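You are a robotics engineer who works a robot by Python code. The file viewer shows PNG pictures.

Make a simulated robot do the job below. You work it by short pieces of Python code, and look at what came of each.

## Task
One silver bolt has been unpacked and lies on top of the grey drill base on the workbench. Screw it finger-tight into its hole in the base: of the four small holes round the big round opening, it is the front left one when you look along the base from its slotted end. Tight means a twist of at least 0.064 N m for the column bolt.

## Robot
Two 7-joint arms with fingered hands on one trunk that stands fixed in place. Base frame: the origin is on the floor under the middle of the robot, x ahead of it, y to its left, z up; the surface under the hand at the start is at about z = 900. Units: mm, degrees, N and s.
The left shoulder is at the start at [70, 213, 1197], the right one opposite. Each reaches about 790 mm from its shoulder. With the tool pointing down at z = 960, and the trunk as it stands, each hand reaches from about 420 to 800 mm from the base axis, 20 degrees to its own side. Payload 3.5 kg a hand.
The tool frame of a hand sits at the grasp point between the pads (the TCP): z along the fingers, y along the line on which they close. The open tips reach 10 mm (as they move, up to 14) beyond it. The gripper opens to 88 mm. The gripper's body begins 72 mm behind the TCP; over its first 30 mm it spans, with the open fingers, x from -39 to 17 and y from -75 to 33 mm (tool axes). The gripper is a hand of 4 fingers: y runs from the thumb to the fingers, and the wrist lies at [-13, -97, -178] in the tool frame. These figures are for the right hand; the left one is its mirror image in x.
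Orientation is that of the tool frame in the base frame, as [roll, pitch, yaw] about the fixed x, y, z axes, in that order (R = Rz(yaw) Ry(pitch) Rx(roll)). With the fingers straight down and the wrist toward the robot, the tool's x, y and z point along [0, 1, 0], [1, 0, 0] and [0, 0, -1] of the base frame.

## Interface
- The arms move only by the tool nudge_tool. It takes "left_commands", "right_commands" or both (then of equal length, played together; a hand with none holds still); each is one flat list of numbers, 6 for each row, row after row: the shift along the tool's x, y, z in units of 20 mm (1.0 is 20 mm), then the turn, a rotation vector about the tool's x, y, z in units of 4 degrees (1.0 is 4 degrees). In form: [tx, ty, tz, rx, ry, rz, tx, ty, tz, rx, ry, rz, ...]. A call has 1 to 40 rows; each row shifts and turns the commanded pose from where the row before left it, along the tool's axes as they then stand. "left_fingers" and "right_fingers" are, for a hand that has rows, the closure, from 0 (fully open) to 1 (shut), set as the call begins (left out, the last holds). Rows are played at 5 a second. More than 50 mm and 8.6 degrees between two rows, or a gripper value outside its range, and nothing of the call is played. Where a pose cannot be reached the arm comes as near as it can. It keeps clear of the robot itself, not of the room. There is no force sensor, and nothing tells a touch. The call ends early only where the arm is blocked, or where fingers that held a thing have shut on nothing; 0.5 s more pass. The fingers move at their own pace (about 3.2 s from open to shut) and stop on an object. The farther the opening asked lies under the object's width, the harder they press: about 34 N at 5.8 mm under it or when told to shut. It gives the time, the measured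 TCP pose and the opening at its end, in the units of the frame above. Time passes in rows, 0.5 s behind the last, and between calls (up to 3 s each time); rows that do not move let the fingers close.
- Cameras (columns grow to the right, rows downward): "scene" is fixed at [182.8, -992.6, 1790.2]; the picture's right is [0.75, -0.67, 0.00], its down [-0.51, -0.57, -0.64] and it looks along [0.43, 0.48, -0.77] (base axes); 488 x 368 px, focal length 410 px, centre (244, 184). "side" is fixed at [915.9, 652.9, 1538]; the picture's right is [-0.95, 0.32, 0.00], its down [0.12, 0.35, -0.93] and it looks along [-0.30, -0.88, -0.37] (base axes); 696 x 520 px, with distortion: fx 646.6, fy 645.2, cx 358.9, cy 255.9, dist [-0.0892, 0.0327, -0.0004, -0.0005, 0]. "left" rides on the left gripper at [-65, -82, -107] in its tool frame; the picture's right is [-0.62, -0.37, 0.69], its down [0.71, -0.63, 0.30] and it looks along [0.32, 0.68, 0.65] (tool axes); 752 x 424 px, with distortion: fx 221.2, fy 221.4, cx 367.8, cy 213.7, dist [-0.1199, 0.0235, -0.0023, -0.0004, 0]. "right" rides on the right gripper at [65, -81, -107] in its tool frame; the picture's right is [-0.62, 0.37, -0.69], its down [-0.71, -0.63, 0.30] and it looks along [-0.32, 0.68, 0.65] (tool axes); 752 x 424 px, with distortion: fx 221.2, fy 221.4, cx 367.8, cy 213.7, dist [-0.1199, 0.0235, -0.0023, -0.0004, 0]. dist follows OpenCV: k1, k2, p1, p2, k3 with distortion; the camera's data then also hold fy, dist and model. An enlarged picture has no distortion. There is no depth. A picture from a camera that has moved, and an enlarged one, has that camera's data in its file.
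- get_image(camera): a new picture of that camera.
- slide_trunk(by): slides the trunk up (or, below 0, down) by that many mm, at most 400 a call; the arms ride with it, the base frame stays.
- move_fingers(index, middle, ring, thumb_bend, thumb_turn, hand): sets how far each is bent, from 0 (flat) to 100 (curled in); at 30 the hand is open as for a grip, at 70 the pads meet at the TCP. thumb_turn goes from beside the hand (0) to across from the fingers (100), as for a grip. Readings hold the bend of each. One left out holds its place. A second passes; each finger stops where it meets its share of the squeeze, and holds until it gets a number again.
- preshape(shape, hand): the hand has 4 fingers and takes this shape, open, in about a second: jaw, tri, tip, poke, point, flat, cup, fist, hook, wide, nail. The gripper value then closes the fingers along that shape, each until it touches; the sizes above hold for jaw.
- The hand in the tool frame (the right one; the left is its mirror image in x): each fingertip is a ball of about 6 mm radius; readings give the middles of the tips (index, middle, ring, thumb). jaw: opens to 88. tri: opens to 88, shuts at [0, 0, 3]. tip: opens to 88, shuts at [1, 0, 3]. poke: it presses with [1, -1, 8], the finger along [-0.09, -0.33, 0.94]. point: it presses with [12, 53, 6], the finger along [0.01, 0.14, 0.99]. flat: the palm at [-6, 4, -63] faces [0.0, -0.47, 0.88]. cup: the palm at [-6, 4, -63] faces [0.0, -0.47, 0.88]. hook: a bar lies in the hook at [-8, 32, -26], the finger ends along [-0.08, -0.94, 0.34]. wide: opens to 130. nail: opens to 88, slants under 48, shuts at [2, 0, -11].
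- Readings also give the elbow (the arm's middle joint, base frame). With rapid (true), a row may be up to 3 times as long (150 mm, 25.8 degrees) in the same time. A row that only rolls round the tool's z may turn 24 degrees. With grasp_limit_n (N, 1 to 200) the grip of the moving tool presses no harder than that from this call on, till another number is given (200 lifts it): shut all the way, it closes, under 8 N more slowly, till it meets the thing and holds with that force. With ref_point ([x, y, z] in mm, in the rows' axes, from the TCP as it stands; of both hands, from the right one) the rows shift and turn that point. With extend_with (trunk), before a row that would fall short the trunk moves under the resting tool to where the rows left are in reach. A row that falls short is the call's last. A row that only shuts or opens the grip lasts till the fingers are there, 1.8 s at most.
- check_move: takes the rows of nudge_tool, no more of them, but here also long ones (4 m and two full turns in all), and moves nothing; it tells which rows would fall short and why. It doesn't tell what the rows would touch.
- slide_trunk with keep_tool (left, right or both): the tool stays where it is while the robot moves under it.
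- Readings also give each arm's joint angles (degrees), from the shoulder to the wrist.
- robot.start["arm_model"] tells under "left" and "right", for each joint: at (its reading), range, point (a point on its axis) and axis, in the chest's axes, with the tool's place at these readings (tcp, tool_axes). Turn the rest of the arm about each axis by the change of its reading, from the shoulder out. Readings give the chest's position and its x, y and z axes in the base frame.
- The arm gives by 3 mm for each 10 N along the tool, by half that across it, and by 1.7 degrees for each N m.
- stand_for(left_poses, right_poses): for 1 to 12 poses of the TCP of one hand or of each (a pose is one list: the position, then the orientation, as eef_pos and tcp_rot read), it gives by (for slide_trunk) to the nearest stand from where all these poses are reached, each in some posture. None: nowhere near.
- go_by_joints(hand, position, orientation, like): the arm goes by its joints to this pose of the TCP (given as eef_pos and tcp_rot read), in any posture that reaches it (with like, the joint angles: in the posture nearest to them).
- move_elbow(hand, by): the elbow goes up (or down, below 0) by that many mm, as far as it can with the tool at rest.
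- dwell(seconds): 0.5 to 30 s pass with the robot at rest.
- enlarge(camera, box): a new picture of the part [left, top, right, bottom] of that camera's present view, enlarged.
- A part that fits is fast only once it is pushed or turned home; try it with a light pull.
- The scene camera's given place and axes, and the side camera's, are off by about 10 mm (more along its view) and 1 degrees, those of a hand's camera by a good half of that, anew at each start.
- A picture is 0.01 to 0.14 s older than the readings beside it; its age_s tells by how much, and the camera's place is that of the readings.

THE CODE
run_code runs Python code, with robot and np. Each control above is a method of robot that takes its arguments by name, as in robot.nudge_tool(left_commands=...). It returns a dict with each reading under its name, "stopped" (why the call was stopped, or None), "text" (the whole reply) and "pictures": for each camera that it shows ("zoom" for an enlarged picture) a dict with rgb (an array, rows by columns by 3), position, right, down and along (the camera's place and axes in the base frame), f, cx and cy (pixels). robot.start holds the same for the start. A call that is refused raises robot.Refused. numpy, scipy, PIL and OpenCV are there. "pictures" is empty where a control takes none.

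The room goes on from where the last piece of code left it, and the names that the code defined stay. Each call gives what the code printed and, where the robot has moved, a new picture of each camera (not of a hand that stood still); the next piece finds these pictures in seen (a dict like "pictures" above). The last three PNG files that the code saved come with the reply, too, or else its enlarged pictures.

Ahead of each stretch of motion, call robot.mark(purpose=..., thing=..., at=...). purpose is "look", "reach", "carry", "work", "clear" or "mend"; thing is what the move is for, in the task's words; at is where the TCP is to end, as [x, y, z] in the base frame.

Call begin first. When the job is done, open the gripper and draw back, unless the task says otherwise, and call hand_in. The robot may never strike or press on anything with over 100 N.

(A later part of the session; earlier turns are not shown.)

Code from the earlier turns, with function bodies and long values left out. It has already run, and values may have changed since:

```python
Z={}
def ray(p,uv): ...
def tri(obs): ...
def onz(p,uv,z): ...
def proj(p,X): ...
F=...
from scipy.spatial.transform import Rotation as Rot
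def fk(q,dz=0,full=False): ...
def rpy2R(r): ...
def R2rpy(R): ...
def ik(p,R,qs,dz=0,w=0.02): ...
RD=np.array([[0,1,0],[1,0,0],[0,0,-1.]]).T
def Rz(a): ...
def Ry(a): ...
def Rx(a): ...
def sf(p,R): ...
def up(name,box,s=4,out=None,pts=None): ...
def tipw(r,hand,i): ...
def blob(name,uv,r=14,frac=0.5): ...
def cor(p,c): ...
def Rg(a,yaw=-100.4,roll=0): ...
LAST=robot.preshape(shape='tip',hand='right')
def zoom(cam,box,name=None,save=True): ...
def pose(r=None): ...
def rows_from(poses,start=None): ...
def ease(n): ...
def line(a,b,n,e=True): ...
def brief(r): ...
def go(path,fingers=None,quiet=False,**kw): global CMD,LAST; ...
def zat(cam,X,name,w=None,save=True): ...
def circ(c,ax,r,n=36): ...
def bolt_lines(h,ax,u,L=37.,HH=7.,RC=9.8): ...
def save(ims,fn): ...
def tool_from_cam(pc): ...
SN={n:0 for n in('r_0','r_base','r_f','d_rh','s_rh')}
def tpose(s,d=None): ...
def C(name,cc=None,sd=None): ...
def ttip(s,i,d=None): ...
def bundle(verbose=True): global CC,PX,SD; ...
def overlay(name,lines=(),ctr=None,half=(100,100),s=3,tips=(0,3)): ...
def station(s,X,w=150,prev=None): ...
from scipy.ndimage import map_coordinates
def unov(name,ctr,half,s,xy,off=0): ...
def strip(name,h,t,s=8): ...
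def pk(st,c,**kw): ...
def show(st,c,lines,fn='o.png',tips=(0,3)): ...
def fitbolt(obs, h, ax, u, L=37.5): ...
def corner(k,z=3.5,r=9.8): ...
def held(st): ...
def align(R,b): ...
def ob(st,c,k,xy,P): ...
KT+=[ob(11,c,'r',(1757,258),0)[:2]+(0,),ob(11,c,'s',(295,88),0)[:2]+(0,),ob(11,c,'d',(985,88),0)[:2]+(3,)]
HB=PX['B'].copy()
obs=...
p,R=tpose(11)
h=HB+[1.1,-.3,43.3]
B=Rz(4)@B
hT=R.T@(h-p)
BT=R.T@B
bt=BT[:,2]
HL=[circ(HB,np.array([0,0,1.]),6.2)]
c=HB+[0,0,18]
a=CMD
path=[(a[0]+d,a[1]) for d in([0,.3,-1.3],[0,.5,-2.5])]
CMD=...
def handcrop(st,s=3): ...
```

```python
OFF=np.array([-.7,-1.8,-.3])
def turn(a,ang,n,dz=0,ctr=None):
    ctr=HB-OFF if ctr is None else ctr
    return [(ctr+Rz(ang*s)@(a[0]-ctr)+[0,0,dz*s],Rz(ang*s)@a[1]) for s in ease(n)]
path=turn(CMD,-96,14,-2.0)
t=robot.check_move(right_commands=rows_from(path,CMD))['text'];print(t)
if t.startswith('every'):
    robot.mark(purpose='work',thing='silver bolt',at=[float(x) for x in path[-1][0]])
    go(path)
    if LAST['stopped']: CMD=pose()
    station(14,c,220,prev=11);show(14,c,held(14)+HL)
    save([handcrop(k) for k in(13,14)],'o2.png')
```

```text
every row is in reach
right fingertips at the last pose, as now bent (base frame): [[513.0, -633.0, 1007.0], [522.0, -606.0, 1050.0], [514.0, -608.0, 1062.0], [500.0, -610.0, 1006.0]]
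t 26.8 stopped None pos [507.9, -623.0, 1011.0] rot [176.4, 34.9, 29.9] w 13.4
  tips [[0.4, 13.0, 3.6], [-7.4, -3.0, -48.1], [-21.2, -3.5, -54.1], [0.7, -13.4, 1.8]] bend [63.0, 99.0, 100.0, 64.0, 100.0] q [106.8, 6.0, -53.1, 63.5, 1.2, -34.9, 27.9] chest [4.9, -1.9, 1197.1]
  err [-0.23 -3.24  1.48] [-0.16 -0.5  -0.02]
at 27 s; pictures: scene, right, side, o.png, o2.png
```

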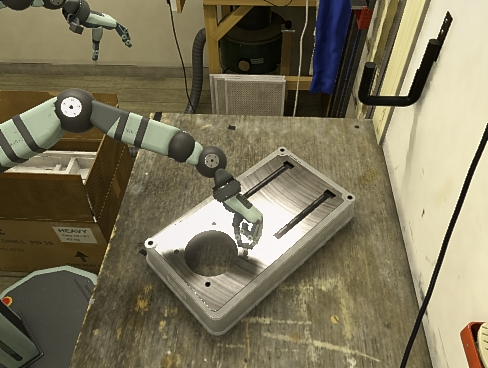

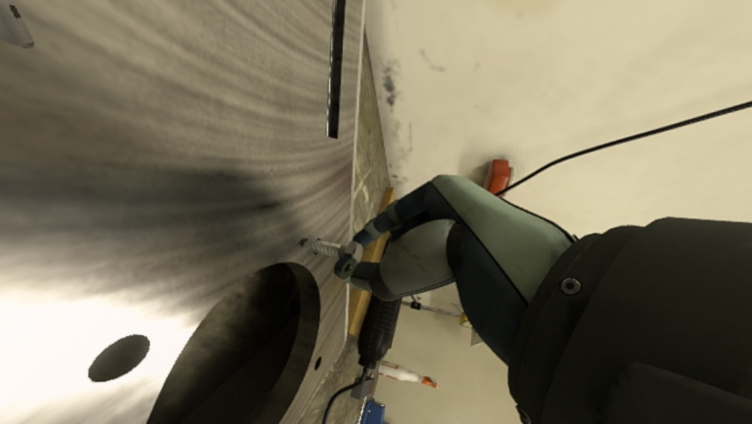

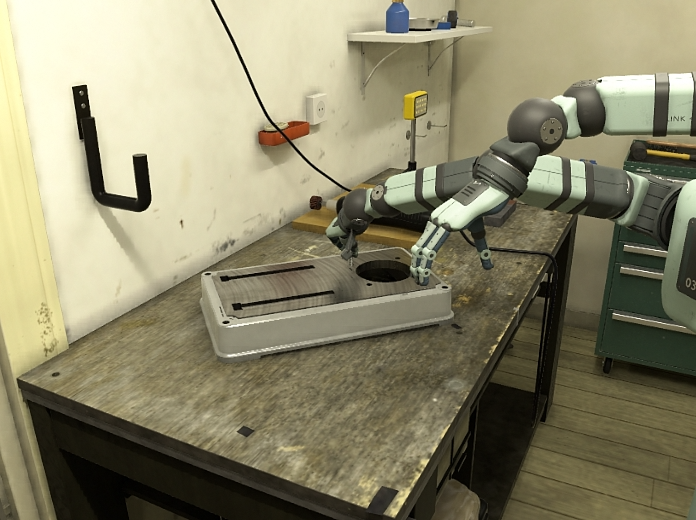

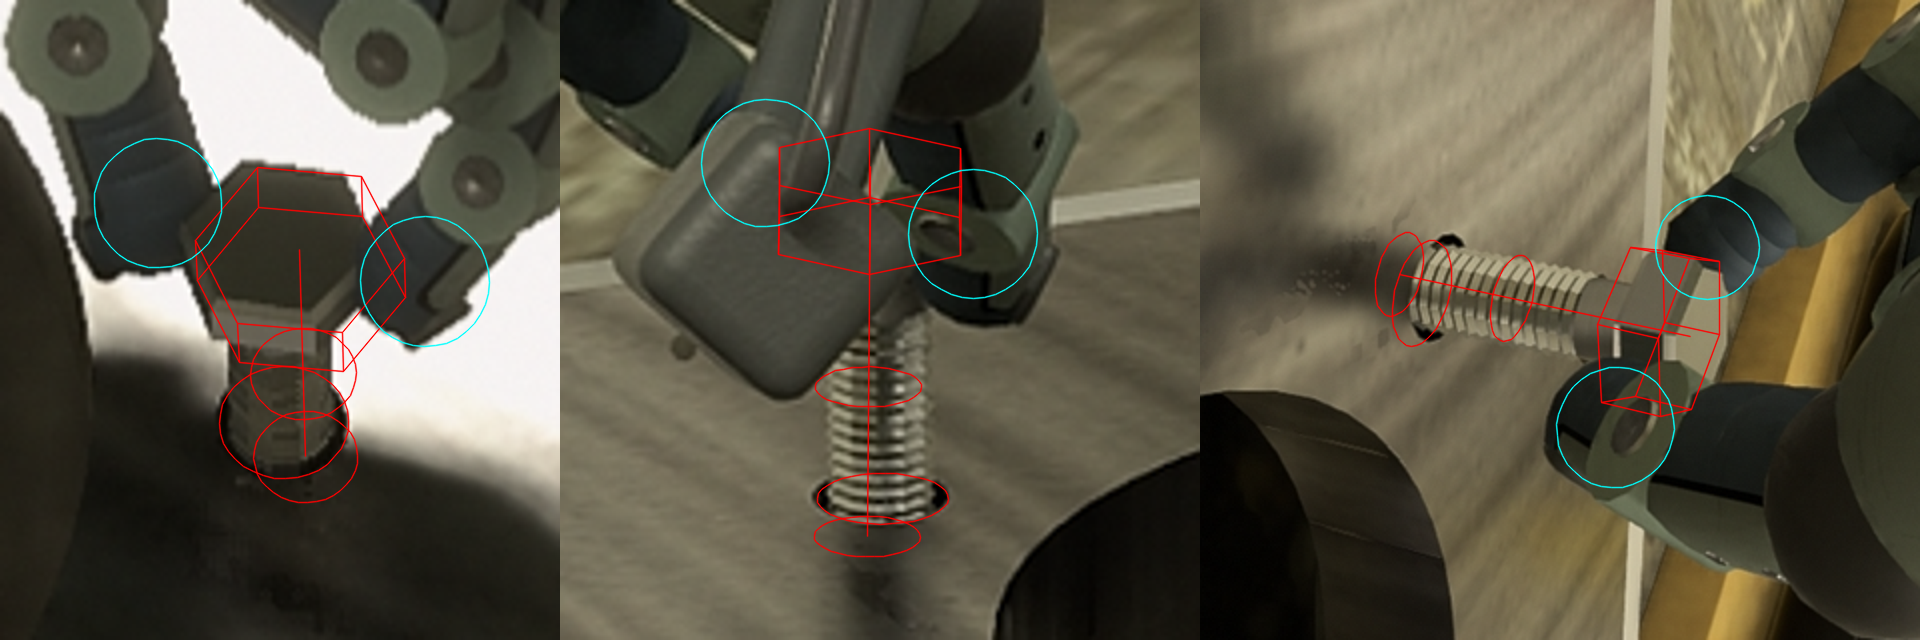

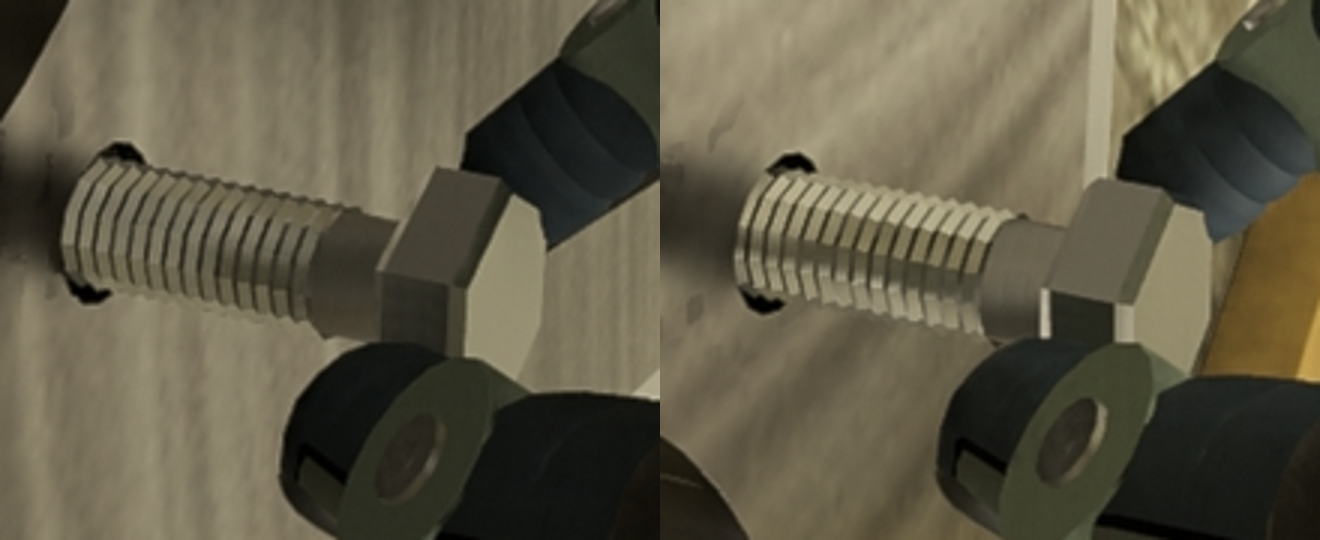

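```python
OFF=np.array([-.9,-2.1,0.])
ZT=1009.7
Y0=12.5
tgt=(np.r_[HB[:2],ZT-3.2+2.6]-OFF,Rz(Y0)@RD)
path=[CMD]+line(CMD,tgt,11)
t=robot.check_move(right_commands=rows_from(path,CMD)+[0,0,0,0,0,5]*6)['text'];print(t)
for p,R in path[::2]: print([(p+OFF+R@[0,y,2.6]-np.r_[HB[:2],ZT-3.5]).round(1) for y in(21,-21)])
if t.startswith('every'):
    robot.mark(purpose='work',thing='silver bolt',at=[float(x) for x in tgt[0]])
    go(path,0.66)
    if LAST['stopped']: CMD=pose()
    def inhole(zt,az): return bolt_lines(np.r_[HB[:2],zt],np.array([0,0,-1.]),Rz(az)@[1,0,0],L=zt-HB[2])+HL
    station(15,c,220,prev=11);show(15,c,inhole(ZT,12.5))
```

```text
every row is in reach
right fingertips at the last pose, as now bent (base frame): [[502.0, -635.0, 1004.0], [500.0, -618.0, 1056.0], [487.0, -613.0, 1062.0], [511.0, -611.0, 1006.0]]
[array([ 11.4, -16.7,   2.1]), array([-10.8,  18.9,   0.3])]
[array([ 13.5, -15.5,   1.2]), array([-12.9,  17.2,   1. ])]
[array([ 17.4, -11.6,  -0.4]), array([-16.8,  12.6,   2. ])]
[array([20.1, -6.5, -1. ]), array([-19.5,   7. ,   2.2])]
[array([21.1, -0.8, -0.8]), array([-20.8,   1. ,   1.6])]
[array([20.7,  3.9,  0.1]), array([-20.6,  -3.9,   0.5])]
Traceback (most recent call last):
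  File "code36", line 11, in <module>
    go(path,0.66)
    ~~^^^^^^^^^^^
  File "code11", line 11, in go
    LAST=robot.nudge_tool(**a);CMD=path[-1];LOG.append((CMD,LAST))
Refused: row 4 steps farther than a row can; nothing moved
at 27 s; pictures: scene, side
```

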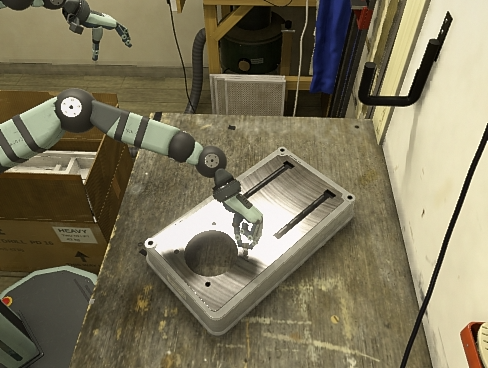

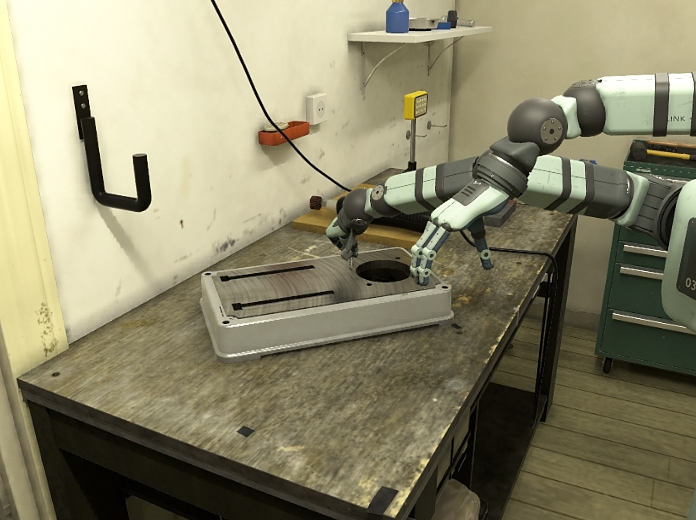

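```python
def rows_from(poses,start=None):
    p,R=start or pose();out=[]
    for p2,R2 in poses:
        out+=list(R.T@(p2-p)/20)+list(np.degrees(Rot.from_matrix(R.T@R2).as_rotvec())/4);p,R=p2,R2
    return [float(round(x,6))+0.0 for x in out]
path=[CMD]+line(CMD,tgt,12)
robot.mark(purpose='work',thing='silver bolt',at=[float(x) for x in tgt[0]])
go(path,0.66)
if LAST['stopped']: CMD=pose()
def inhole(zt,az): return bolt_lines(np.r_[HB[:2],zt],np.array([0,0,-1.]),Rz(az)@[1,0,0],L=zt-HB[2])+HL
station(15,c,220,prev=11);show(15,c,inhole(ZT,12.5))
```

```text
t 32.0 stopped None pos [505.0, -623.0, 1008.1] rot [-179.8, 0.4, 102.6] w 28.2
  tips [[0.4, 20.7, 3.8], [-7.5, -3.8, -40.7], [-21.3, -5.9, -46.5], [0.0, -21.2, 2.8]] bend [55.0, 93.0, 95.0, 57.0, 100.0] q [113.1, 55.3, -24.1, 28.3, -58.1, -42.1, -18.3] chest [3.2, -4.1, 1196.4]
  err [-1.59 -1.28 -1.  ] [-0.43  0.11  0.1 ]
at 32 s; pictures: scene, right, side, o.png
```

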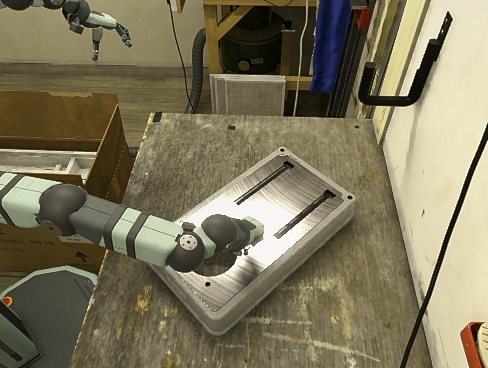

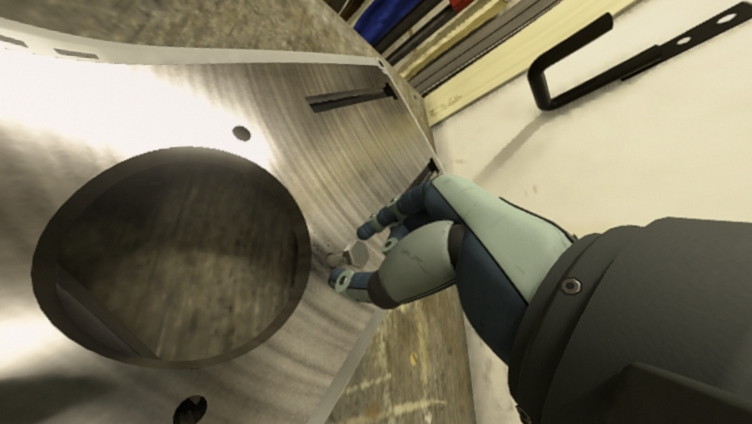

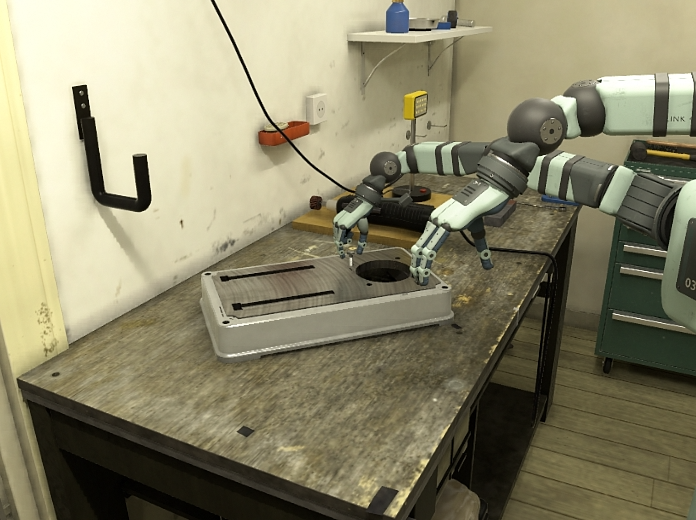

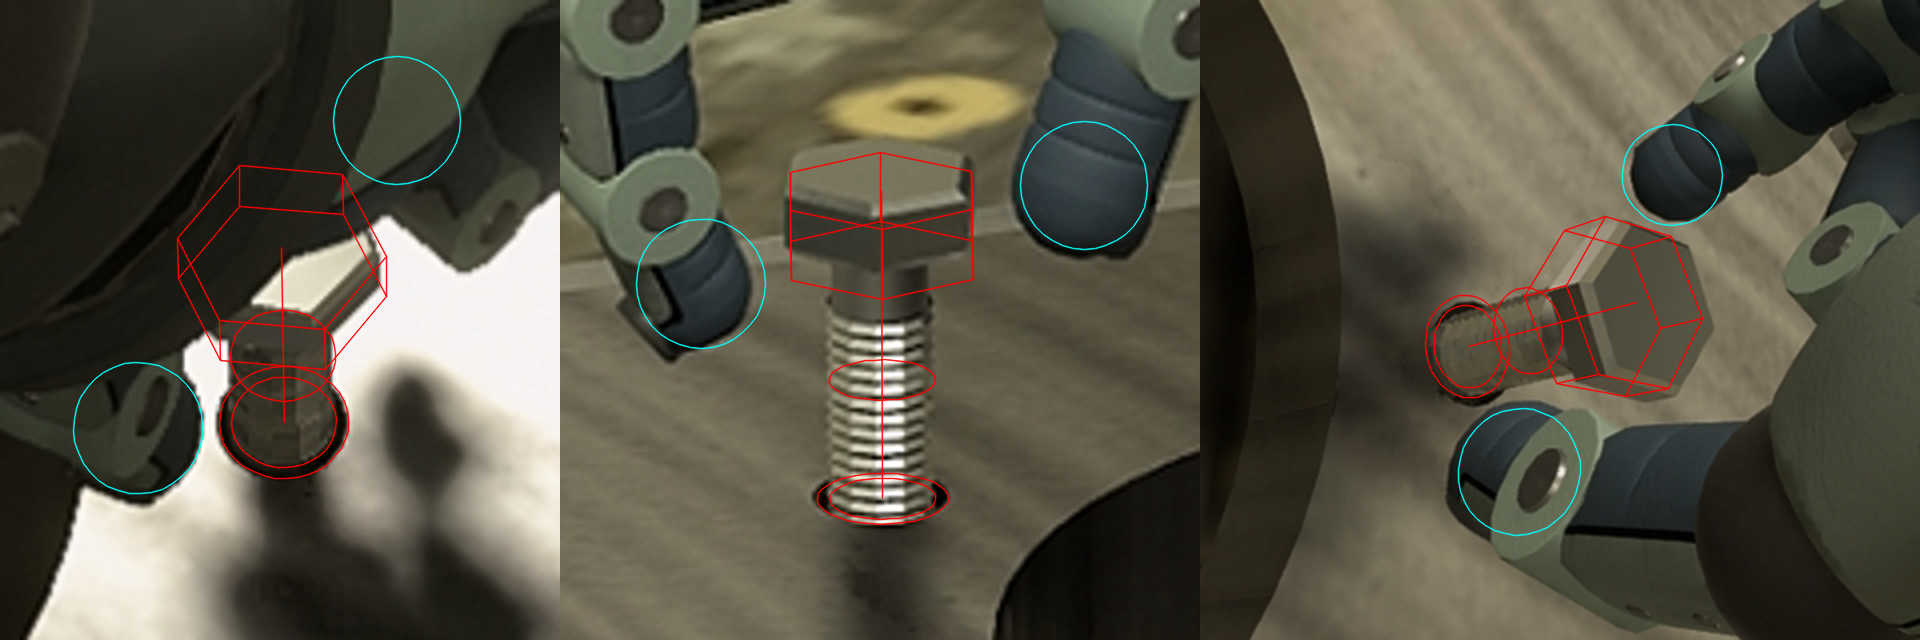

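```python
ZT=1011.1
tgt=(CMD[0]+[.6,-.3,3.0],CMD[1])
robot.mark(purpose='work',thing='silver bolt',at=[float(x) for x in tgt[0]])
def roll(a,steps):
    return [(a[0].copy(),a[1]@Rz(s)) for s in np.cumsum(steps)]
FW=[14,22,24,24,22,14]
go([tgt,tgt,tgt]+roll(tgt,[14,22,23.9,23.9,22,14.2]),1.0,grasp_limit_n=8)
if LAST['stopped']: CMD=pose()
station(16,c,220,prev=11);show(16,c,inhole(ZT,12.5))
```

```text
t 34.5 stopped None pos [505.8, -623.4, 1010.5] rot [179.8, -0.4, -17.7] w 10.4
  tips [[-0.4, 12.5, 4.0], [-7.2, -1.9, -48.9], [-21.1, -4.1, -55.7], [1.7, -12.8, 2.1]] bend [63.0, 100.0, 100.0, 63.0, 100.0] q [113.1, 15.2, -47.5, 57.7, -2.3, -49.9, 78.6] chest [4.9, -2.8, 1196.2]
  err [-1.39 -1.38 -1.6 ] [-0.31 -0.32 -0.2 ]
at 35 s; pictures: scene, right, side, o.png
```

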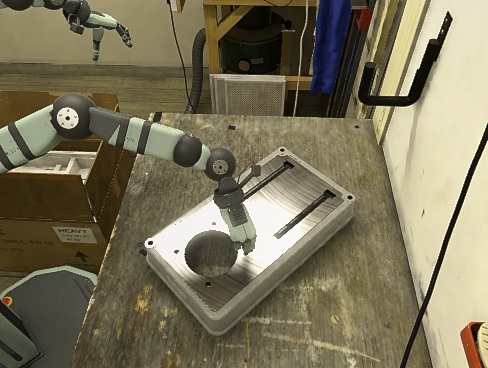

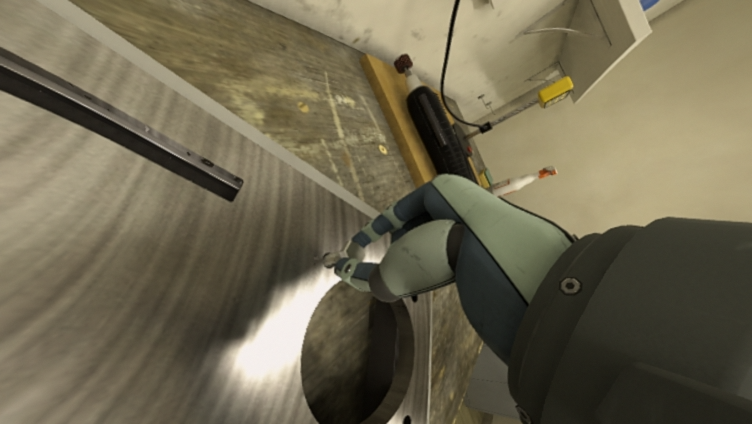

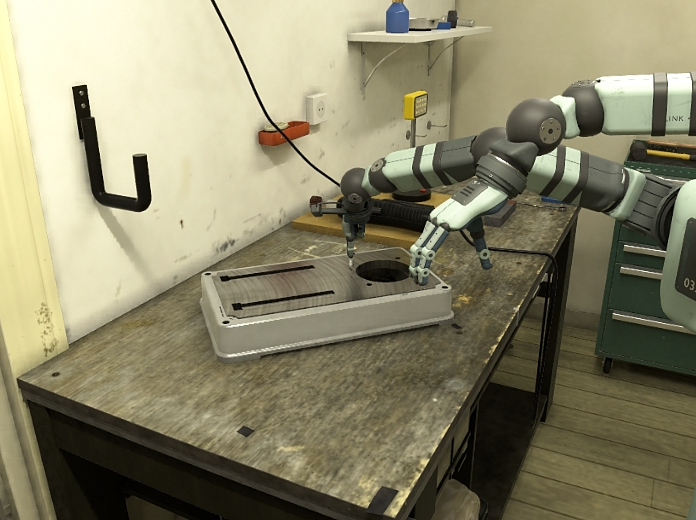

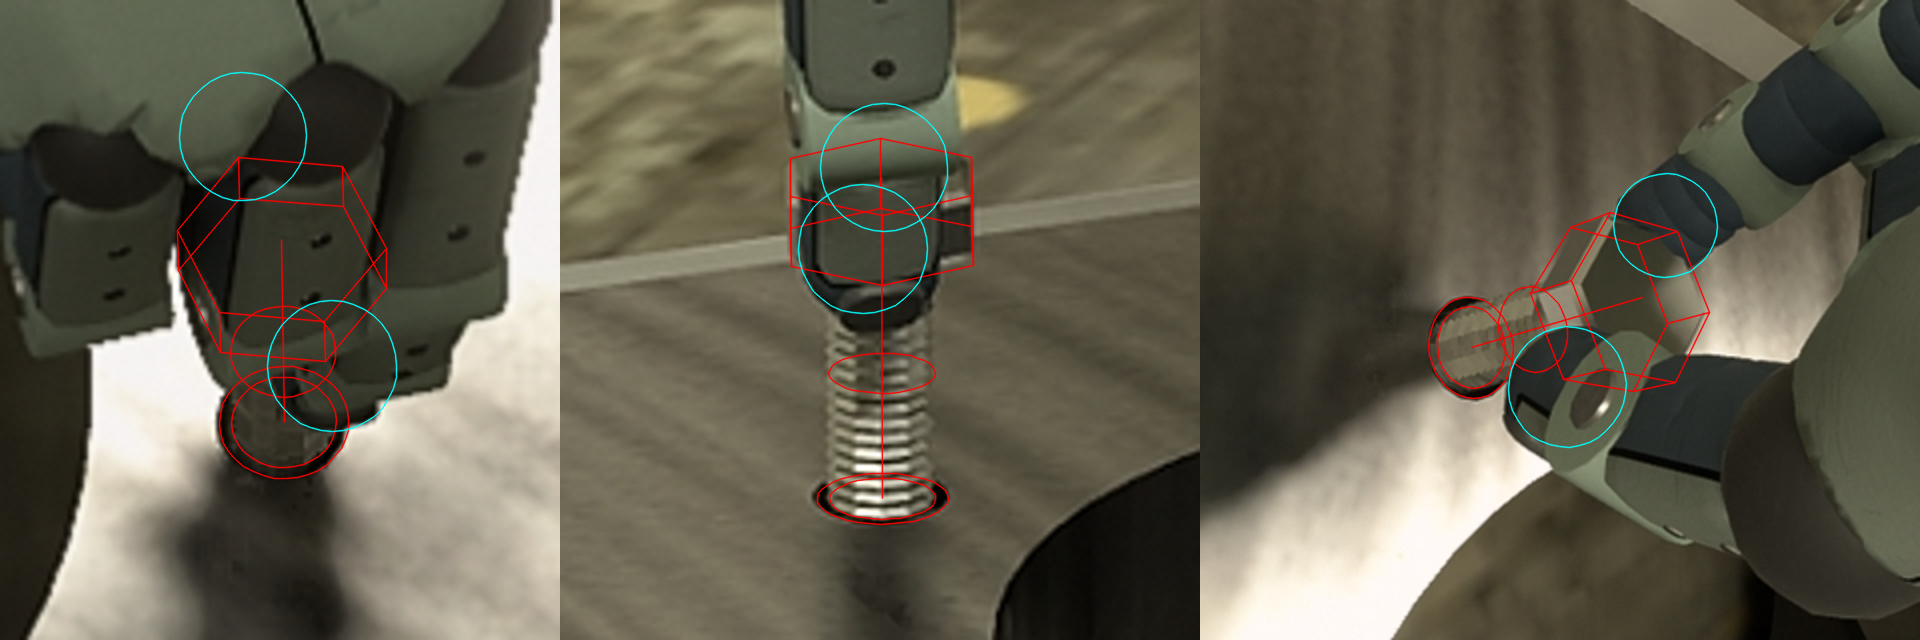

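```python
FW=[14,22,23.9,23.9,22,14.2]
def back(dz=-.5,dxy=(0,0),quiet=True):
    a=CMD;path=[a]+roll(a,[-18,-23.9,-23.9,-23.9,-22.3]);path.append((a[0]+[dxy[0],dxy[1],dz],a[1]@Rz(-120)))
    robot.mark(purpose='work',thing='silver bolt',at=[float(x) for x in path[-1][0]+OFF])
    return go(path,0.68,quiet=quiet)
back(quiet=False)
station(17,c,220,prev=11);show(17,c,inhole(ZT,12.5))
save([overlay(f'd_{k}',[],ctr=c,half=(50,70),s=6,tips=()) for k in(15,17)],'o2.png')
```

```text
t 37.9 stopped None pos [506.1, -623.0, 1011.3] rot [180.0, 0.3, 102.6] w 29.8
  tips [[0.4, 20.4, 3.5], [-6.8, -2.8, -39.3], [-20.5, -5.9, -47.2], [-0.2, -19.9, 1.9]] bend [56.0, 93.0, 95.0, 56.0, 100.0] q [109.3, 56.4, -20.1, 23.2, -60.0, -44.0, -15.5] chest [3.3, -2.7, 1197.9]
  err [-1.09 -0.98 -0.3 ] [-0.29 -0.07  0.1 ]
at 38 s; pictures: scene, right, side, o.png, o2.png
```

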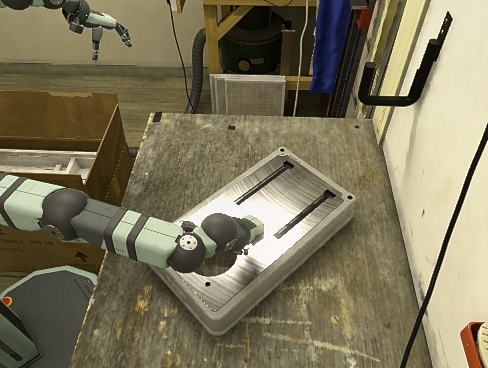

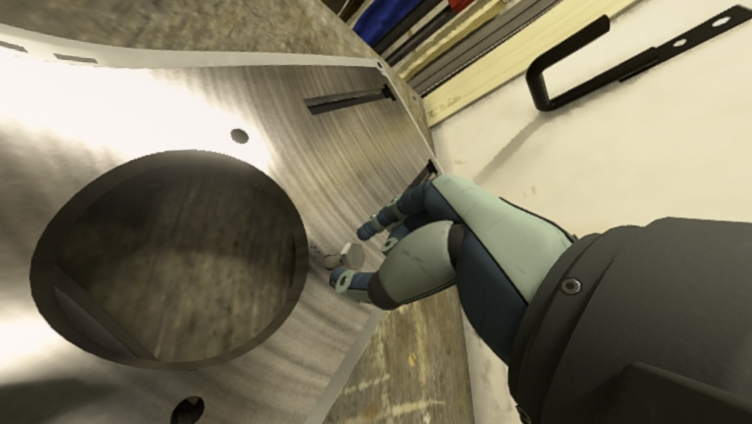

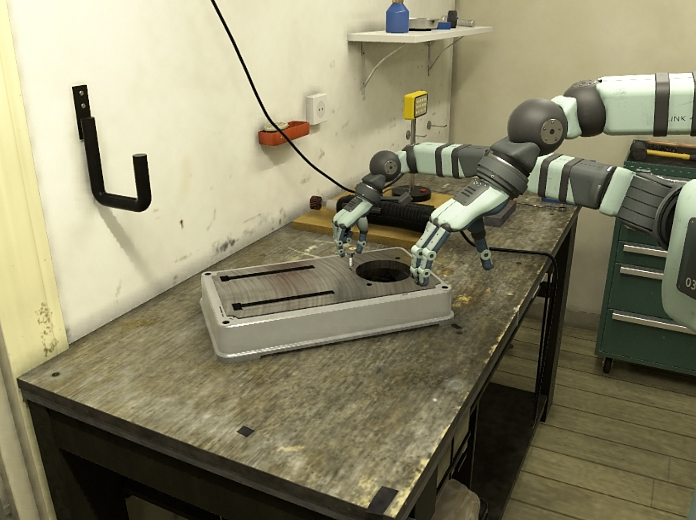

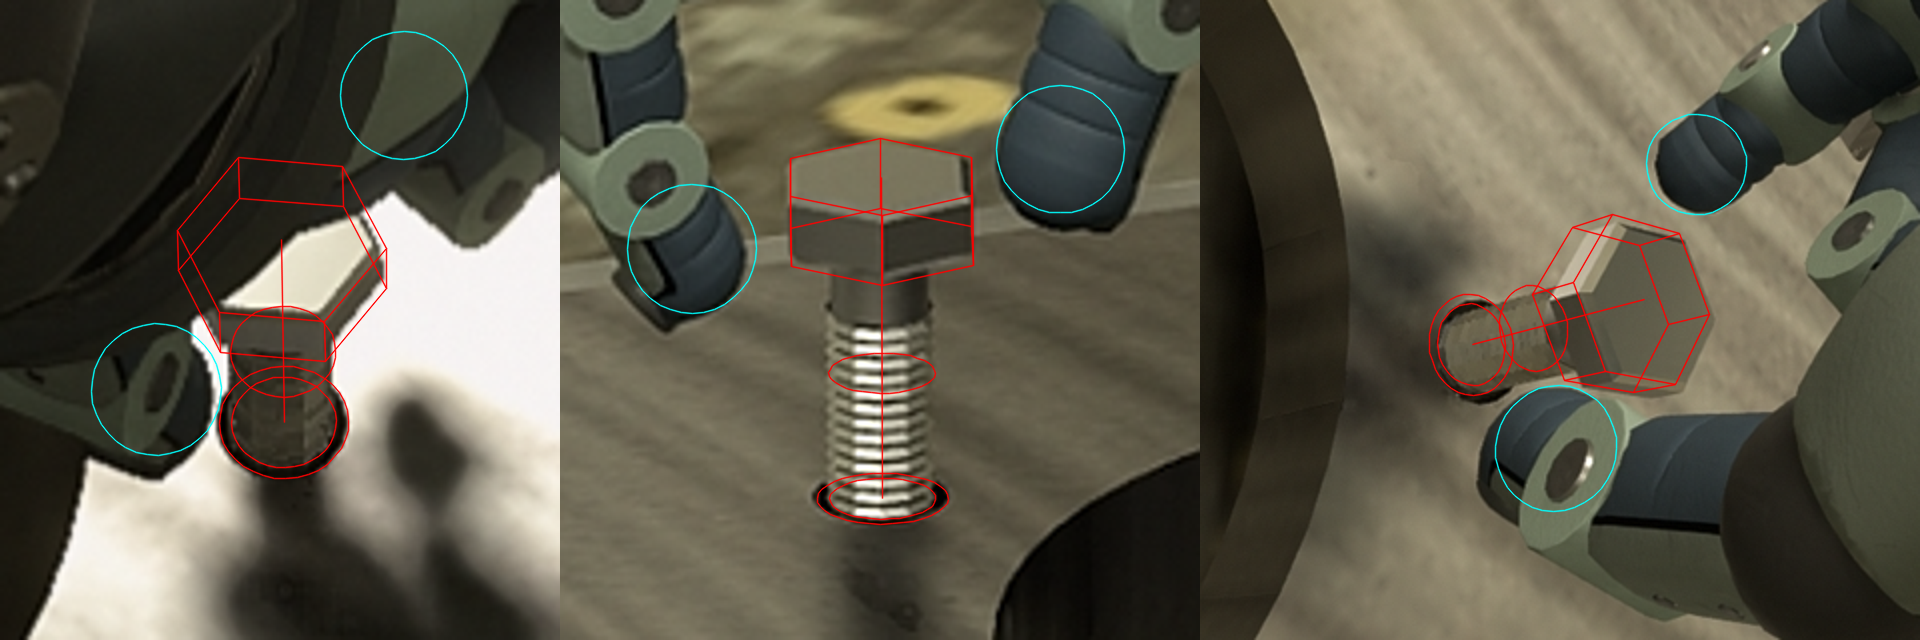

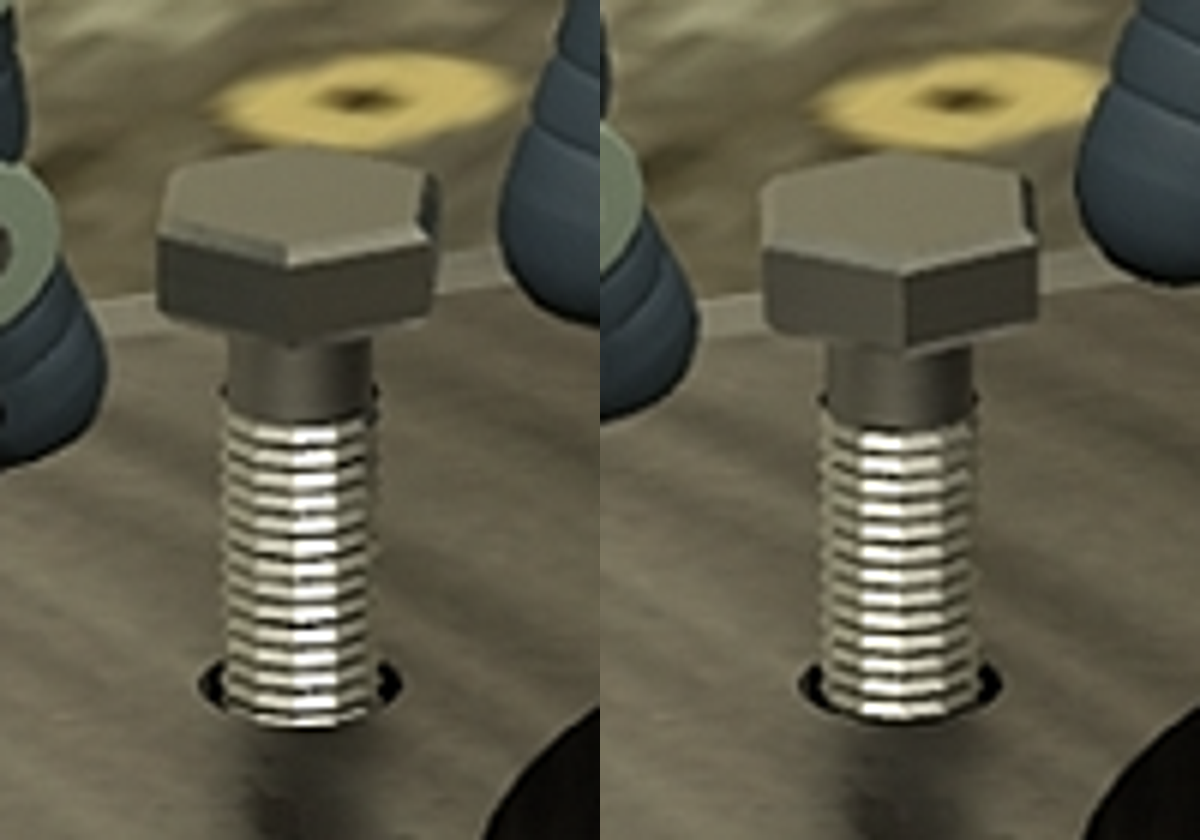

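```python
import time
from scipy.ndimage import gaussian_filter1d
CB=c.copy()
def headz(name,guess):
    p=C(name);g=Z[name]['rgb'].astype(float).mean(2)
    v=p['position']-HB;v[2]=0;v/=np.linalg.norm(v);w=np.cross([0,0,1.],v);zs=np.arange(guess-2,guess+2,.02);out=[]
    for sg in(1,-1):
        prof=0
        for x in np.arange(2,7.1,.5):
            b=HB+sg*x*w+(9.8-x*.577)*v;a0=proj(p,np.r_[b[:2],zs[0]]);a1=proj(p,np.r_[b[:2],zs[-1]]);uv=np.linspace(a0,a1,len(zs))
            prof=prof+map_coordinates(g,[uv[:,1],uv[:,0]],order=1)
        out.append(zs[np.argmax(gaussian_filter1d(prof,10,order=1))])
    return np.mean(out),out[0]-out[1]
print(headz('d_15',1010.5),headz('d_17',1010))
ZH=headz('d_17',1010)[0];DZ=CMD[0][2]-ZH;NS=1;HIST=[ZH]
def stroke(fw=FW,lim=8,margin=0.):
    global ZH,NS,CMD
    a=CMD;robot.mark(purpose='work',thing='silver bolt',at=[float(x) for x in a[0]+OFF])
    r=go([a]+roll(a,fw),1.0,quiet=True,grasp_limit_n=lim)
    if r['stopped']: CMD=pose();return False
    w=r['right_gripper_width'];tp=r['right_fingertips'];e1=pose()[0]-CMD[0];q1=r['right_joint angles']
    zat('side',CB,'d_f',save=False)
    r=back(dz=float(np.clip(ZH-.5+DZ+margin-CMD[0][2],-1,1)))
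    if r['stopped']: CMD=pose();return False
    NS+=1;n=f'd_k{NS}';zat('side',CB,n,save=False);z,asym=headz(n,ZH-.4);adv=ZH-z;ZH=z;HIST.append(z)
    print(NS,'t',r['time'],'z %.2f adv %.2f asym %.2f'%(z,adv,asym),'w',w,tp[0],tp[3],'e',e1,pose()[0]-CMD[0],'elb',q1[3],r['right_joint angles'][3])
    return adv>.28
print(robot.check_move(right_commands=rows_from(roll(CMD,[16,23,23.9,23.9,23,16.2]),CMD))['text'])
t0=time.time()
ok=stroke([16,23,23.9,23.9,23,16.2])
for i in range(3):
    if ok: ok=stroke()
print(time.time()-t0)
station(18,c,220,prev=11);show(18,c,inhole(ZH+.7,6.5))
```

```text
(np.float64(1010.7799999999979), np.float64(0.0)) (np.float64(1010.3399999999979), np.float64(0.03999999999996362))
every row is in reach
right fingertips at the last pose, as now bent (base frame): [[499.0, -642.0, 1008.0], [501.0, -618.0, 1051.0], [490.0, -609.0, 1058.0], [515.0, -604.0, 1009.0]]
2 t 44.2 z 1009.78 adv 0.56 asym 0.04 w 11.4 [1.3, 11.7, 3.8] [1.9, -12.8, 1.8] e [-1.79 -0.88  0.8 ] [-0.59  0.42 -0.3 ] elb 48.8 44.3
3 t 50.4 z 1009.29 adv 0.49 asym 0.02 w 10.5 [0.9, 12.4, 4.1] [0.5, -12.6, 2.8] e [-0.49 -0.48 -1.  ] [-0.99 -2.18 -0.14] elb 48.4 43.4
4 t 56.2 z 1008.81 adv 0.48 asym 0.04 w 11.7 [0.1, 12.0, 2.8] [0.4, -11.3, 1.4] e [-1.09 -1.08 -1.64] [-0.89 -0.08 -0.45] elb 47.7 43.8
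5 t 61.6 z 1008.32 adv 0.49 asym 0.06 w 11.9 [1.3, 10.9, 3.6] [1.0, -12.6, 2.0] e [-0.89 -1.68 -1.55] [ 0.01 -0.68 -1.47] elb 46.8 45.0
31.083207845687866
at 62 s; pictures: scene, right, side, o.png
```

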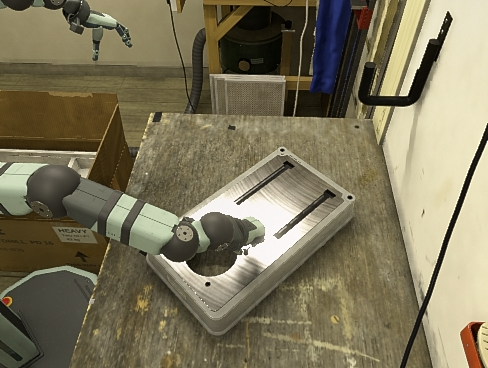

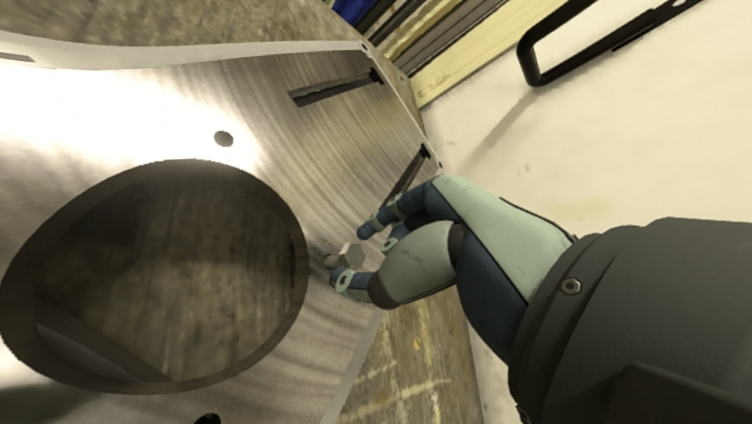

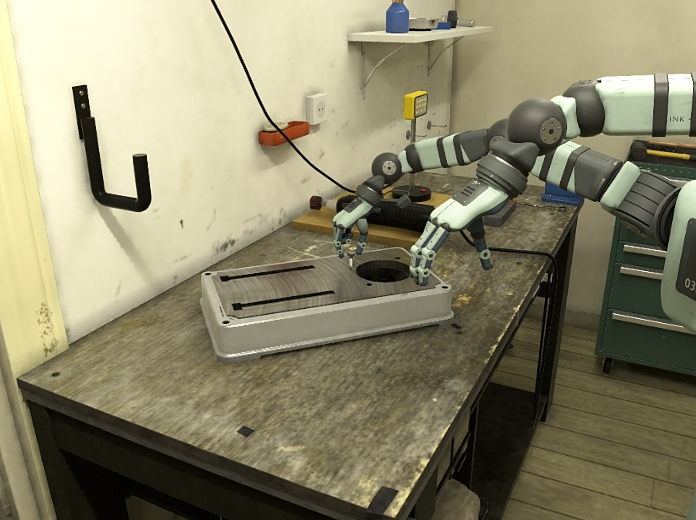

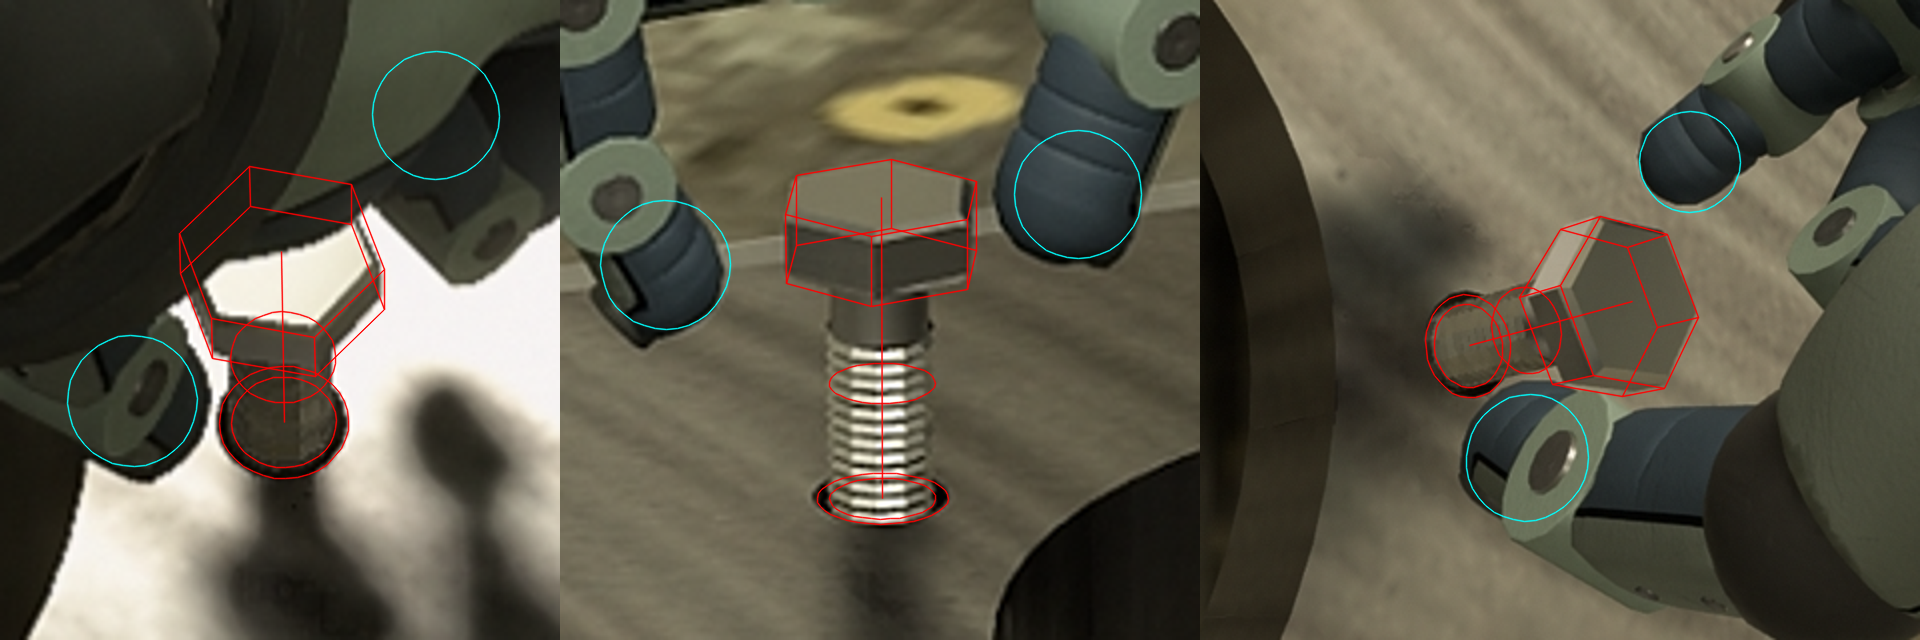

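```python
PEND=np.array([-.6,0.])
def back(dz=-.5,quiet=True,op=0.69):
    global PEND
    a=CMD;path=[a]+roll(a,[-18,-23.9,-23.9,-23.9,-22.3]);path.append((a[0]+[PEND[0],PEND[1],dz],a[1]@Rz(-120)));PEND=np.zeros(2)
    robot.mark(purpose='work',thing='silver bolt',at=[float(x) for x in path[-1][0]+OFF])
    return go(path,op,quiet=quiet)
for i in range(10):
    if ok: ok=stroke()
station(19,c,220,prev=11);show(19,c,inhole(ZH+.7,8))
```

```text
6 t 67.5 z 1007.80 adv 0.52 asym 0.04 w 13.2 [0.1, 10.9, 3.1] [0.2, -14.4, 2.3] e [-1.99 -3.48 -3.07] [-0.79 -0.58 -1.98] elb 46.3 45.1
7 t 72.9 z 1007.29 adv 0.51 asym 0.06 w 14.9 [0.1, 10.5, 2.9] [-0.2, -12.6, 1.3] e [ 0.41 -2.68 -1.78] [ 0.31 -1.48 -0.96] elb 47.0 44.4
8 t 78.6 z 1006.81 adv 0.48 asym 0.08 w 14.6 [2.1, 11.2, 2.6] [-0.8, -13.2, 1.8] e [-0.09 -1.88 -2.56] [-0.99 -1.28 -0.95] elb 46.8 44.2
9 t 84.5 z 1006.31 adv 0.50 asym 0.08 w 14.4 [1.8, 11.4, 3.4] [0.1, -13.9, 2.1] e [-2.59 -1.98 -0.75] [-0.59 -1.08 -3.17] elb 47.1 44.1
10 t 90.3 z 1005.80 adv 0.51 asym 0.06 w 15.2 [-0.1, 12.4, 3.6] [0.5, -13.5, 2.4] e [-0.59 -1.88 -2.47] [-0.79 -2.08 -3.07] elb 47.4 44.7
11 t 96.1 z 1005.30 adv 0.50 asym 0.08 w 14.5 [-0.7, 12.0, 3.3] [0.7, -12.7, 1.9] e [-0.99 -1.98 -2.87] [ 0.21 -1.78 -2.66] elb 47.6 45.5
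12 t 101.9 z 1004.83 adv 0.47 asym 0.06 w 12.1 [0.3, 11.9, 3.3] [-0.1, -13.7, 3.8] e [-1.69 -1.88 -2.46] [ 0.61 -2.08  0.34] elb 46.6 45.7
13 t 107.3 z 1004.32 adv 0.51 asym 0.06 w 13.0 [1.0, 12.7, 3.6] [-0.4, -13.6, 1.6] e [-0.79 -1.88 -2.76] [ 0.21 -1.38 -0.29] elb 46.6 45.5
14 t 113.4 z 1003.83 adv 0.49 asym 0.06 w 12.1 [1.1, 11.6, 3.7] [0.0, -12.6, 3.0] e [-0.89 -3.08 -2.39] [-1.49 -1.08  0.12] elb 45.9 45.9
15 t 119.1 z 1003.33 adv 0.50 asym 0.04 w 12.1 [1.0, 12.0, 3.4] [-1.2, -13.1, 1.9] e [-0.79 -1.68 -1.58] [ 0.11 -1.18 -1.99] elb 46.2 45.6
at 119 s; pictures: scene, right, side, o.png
```

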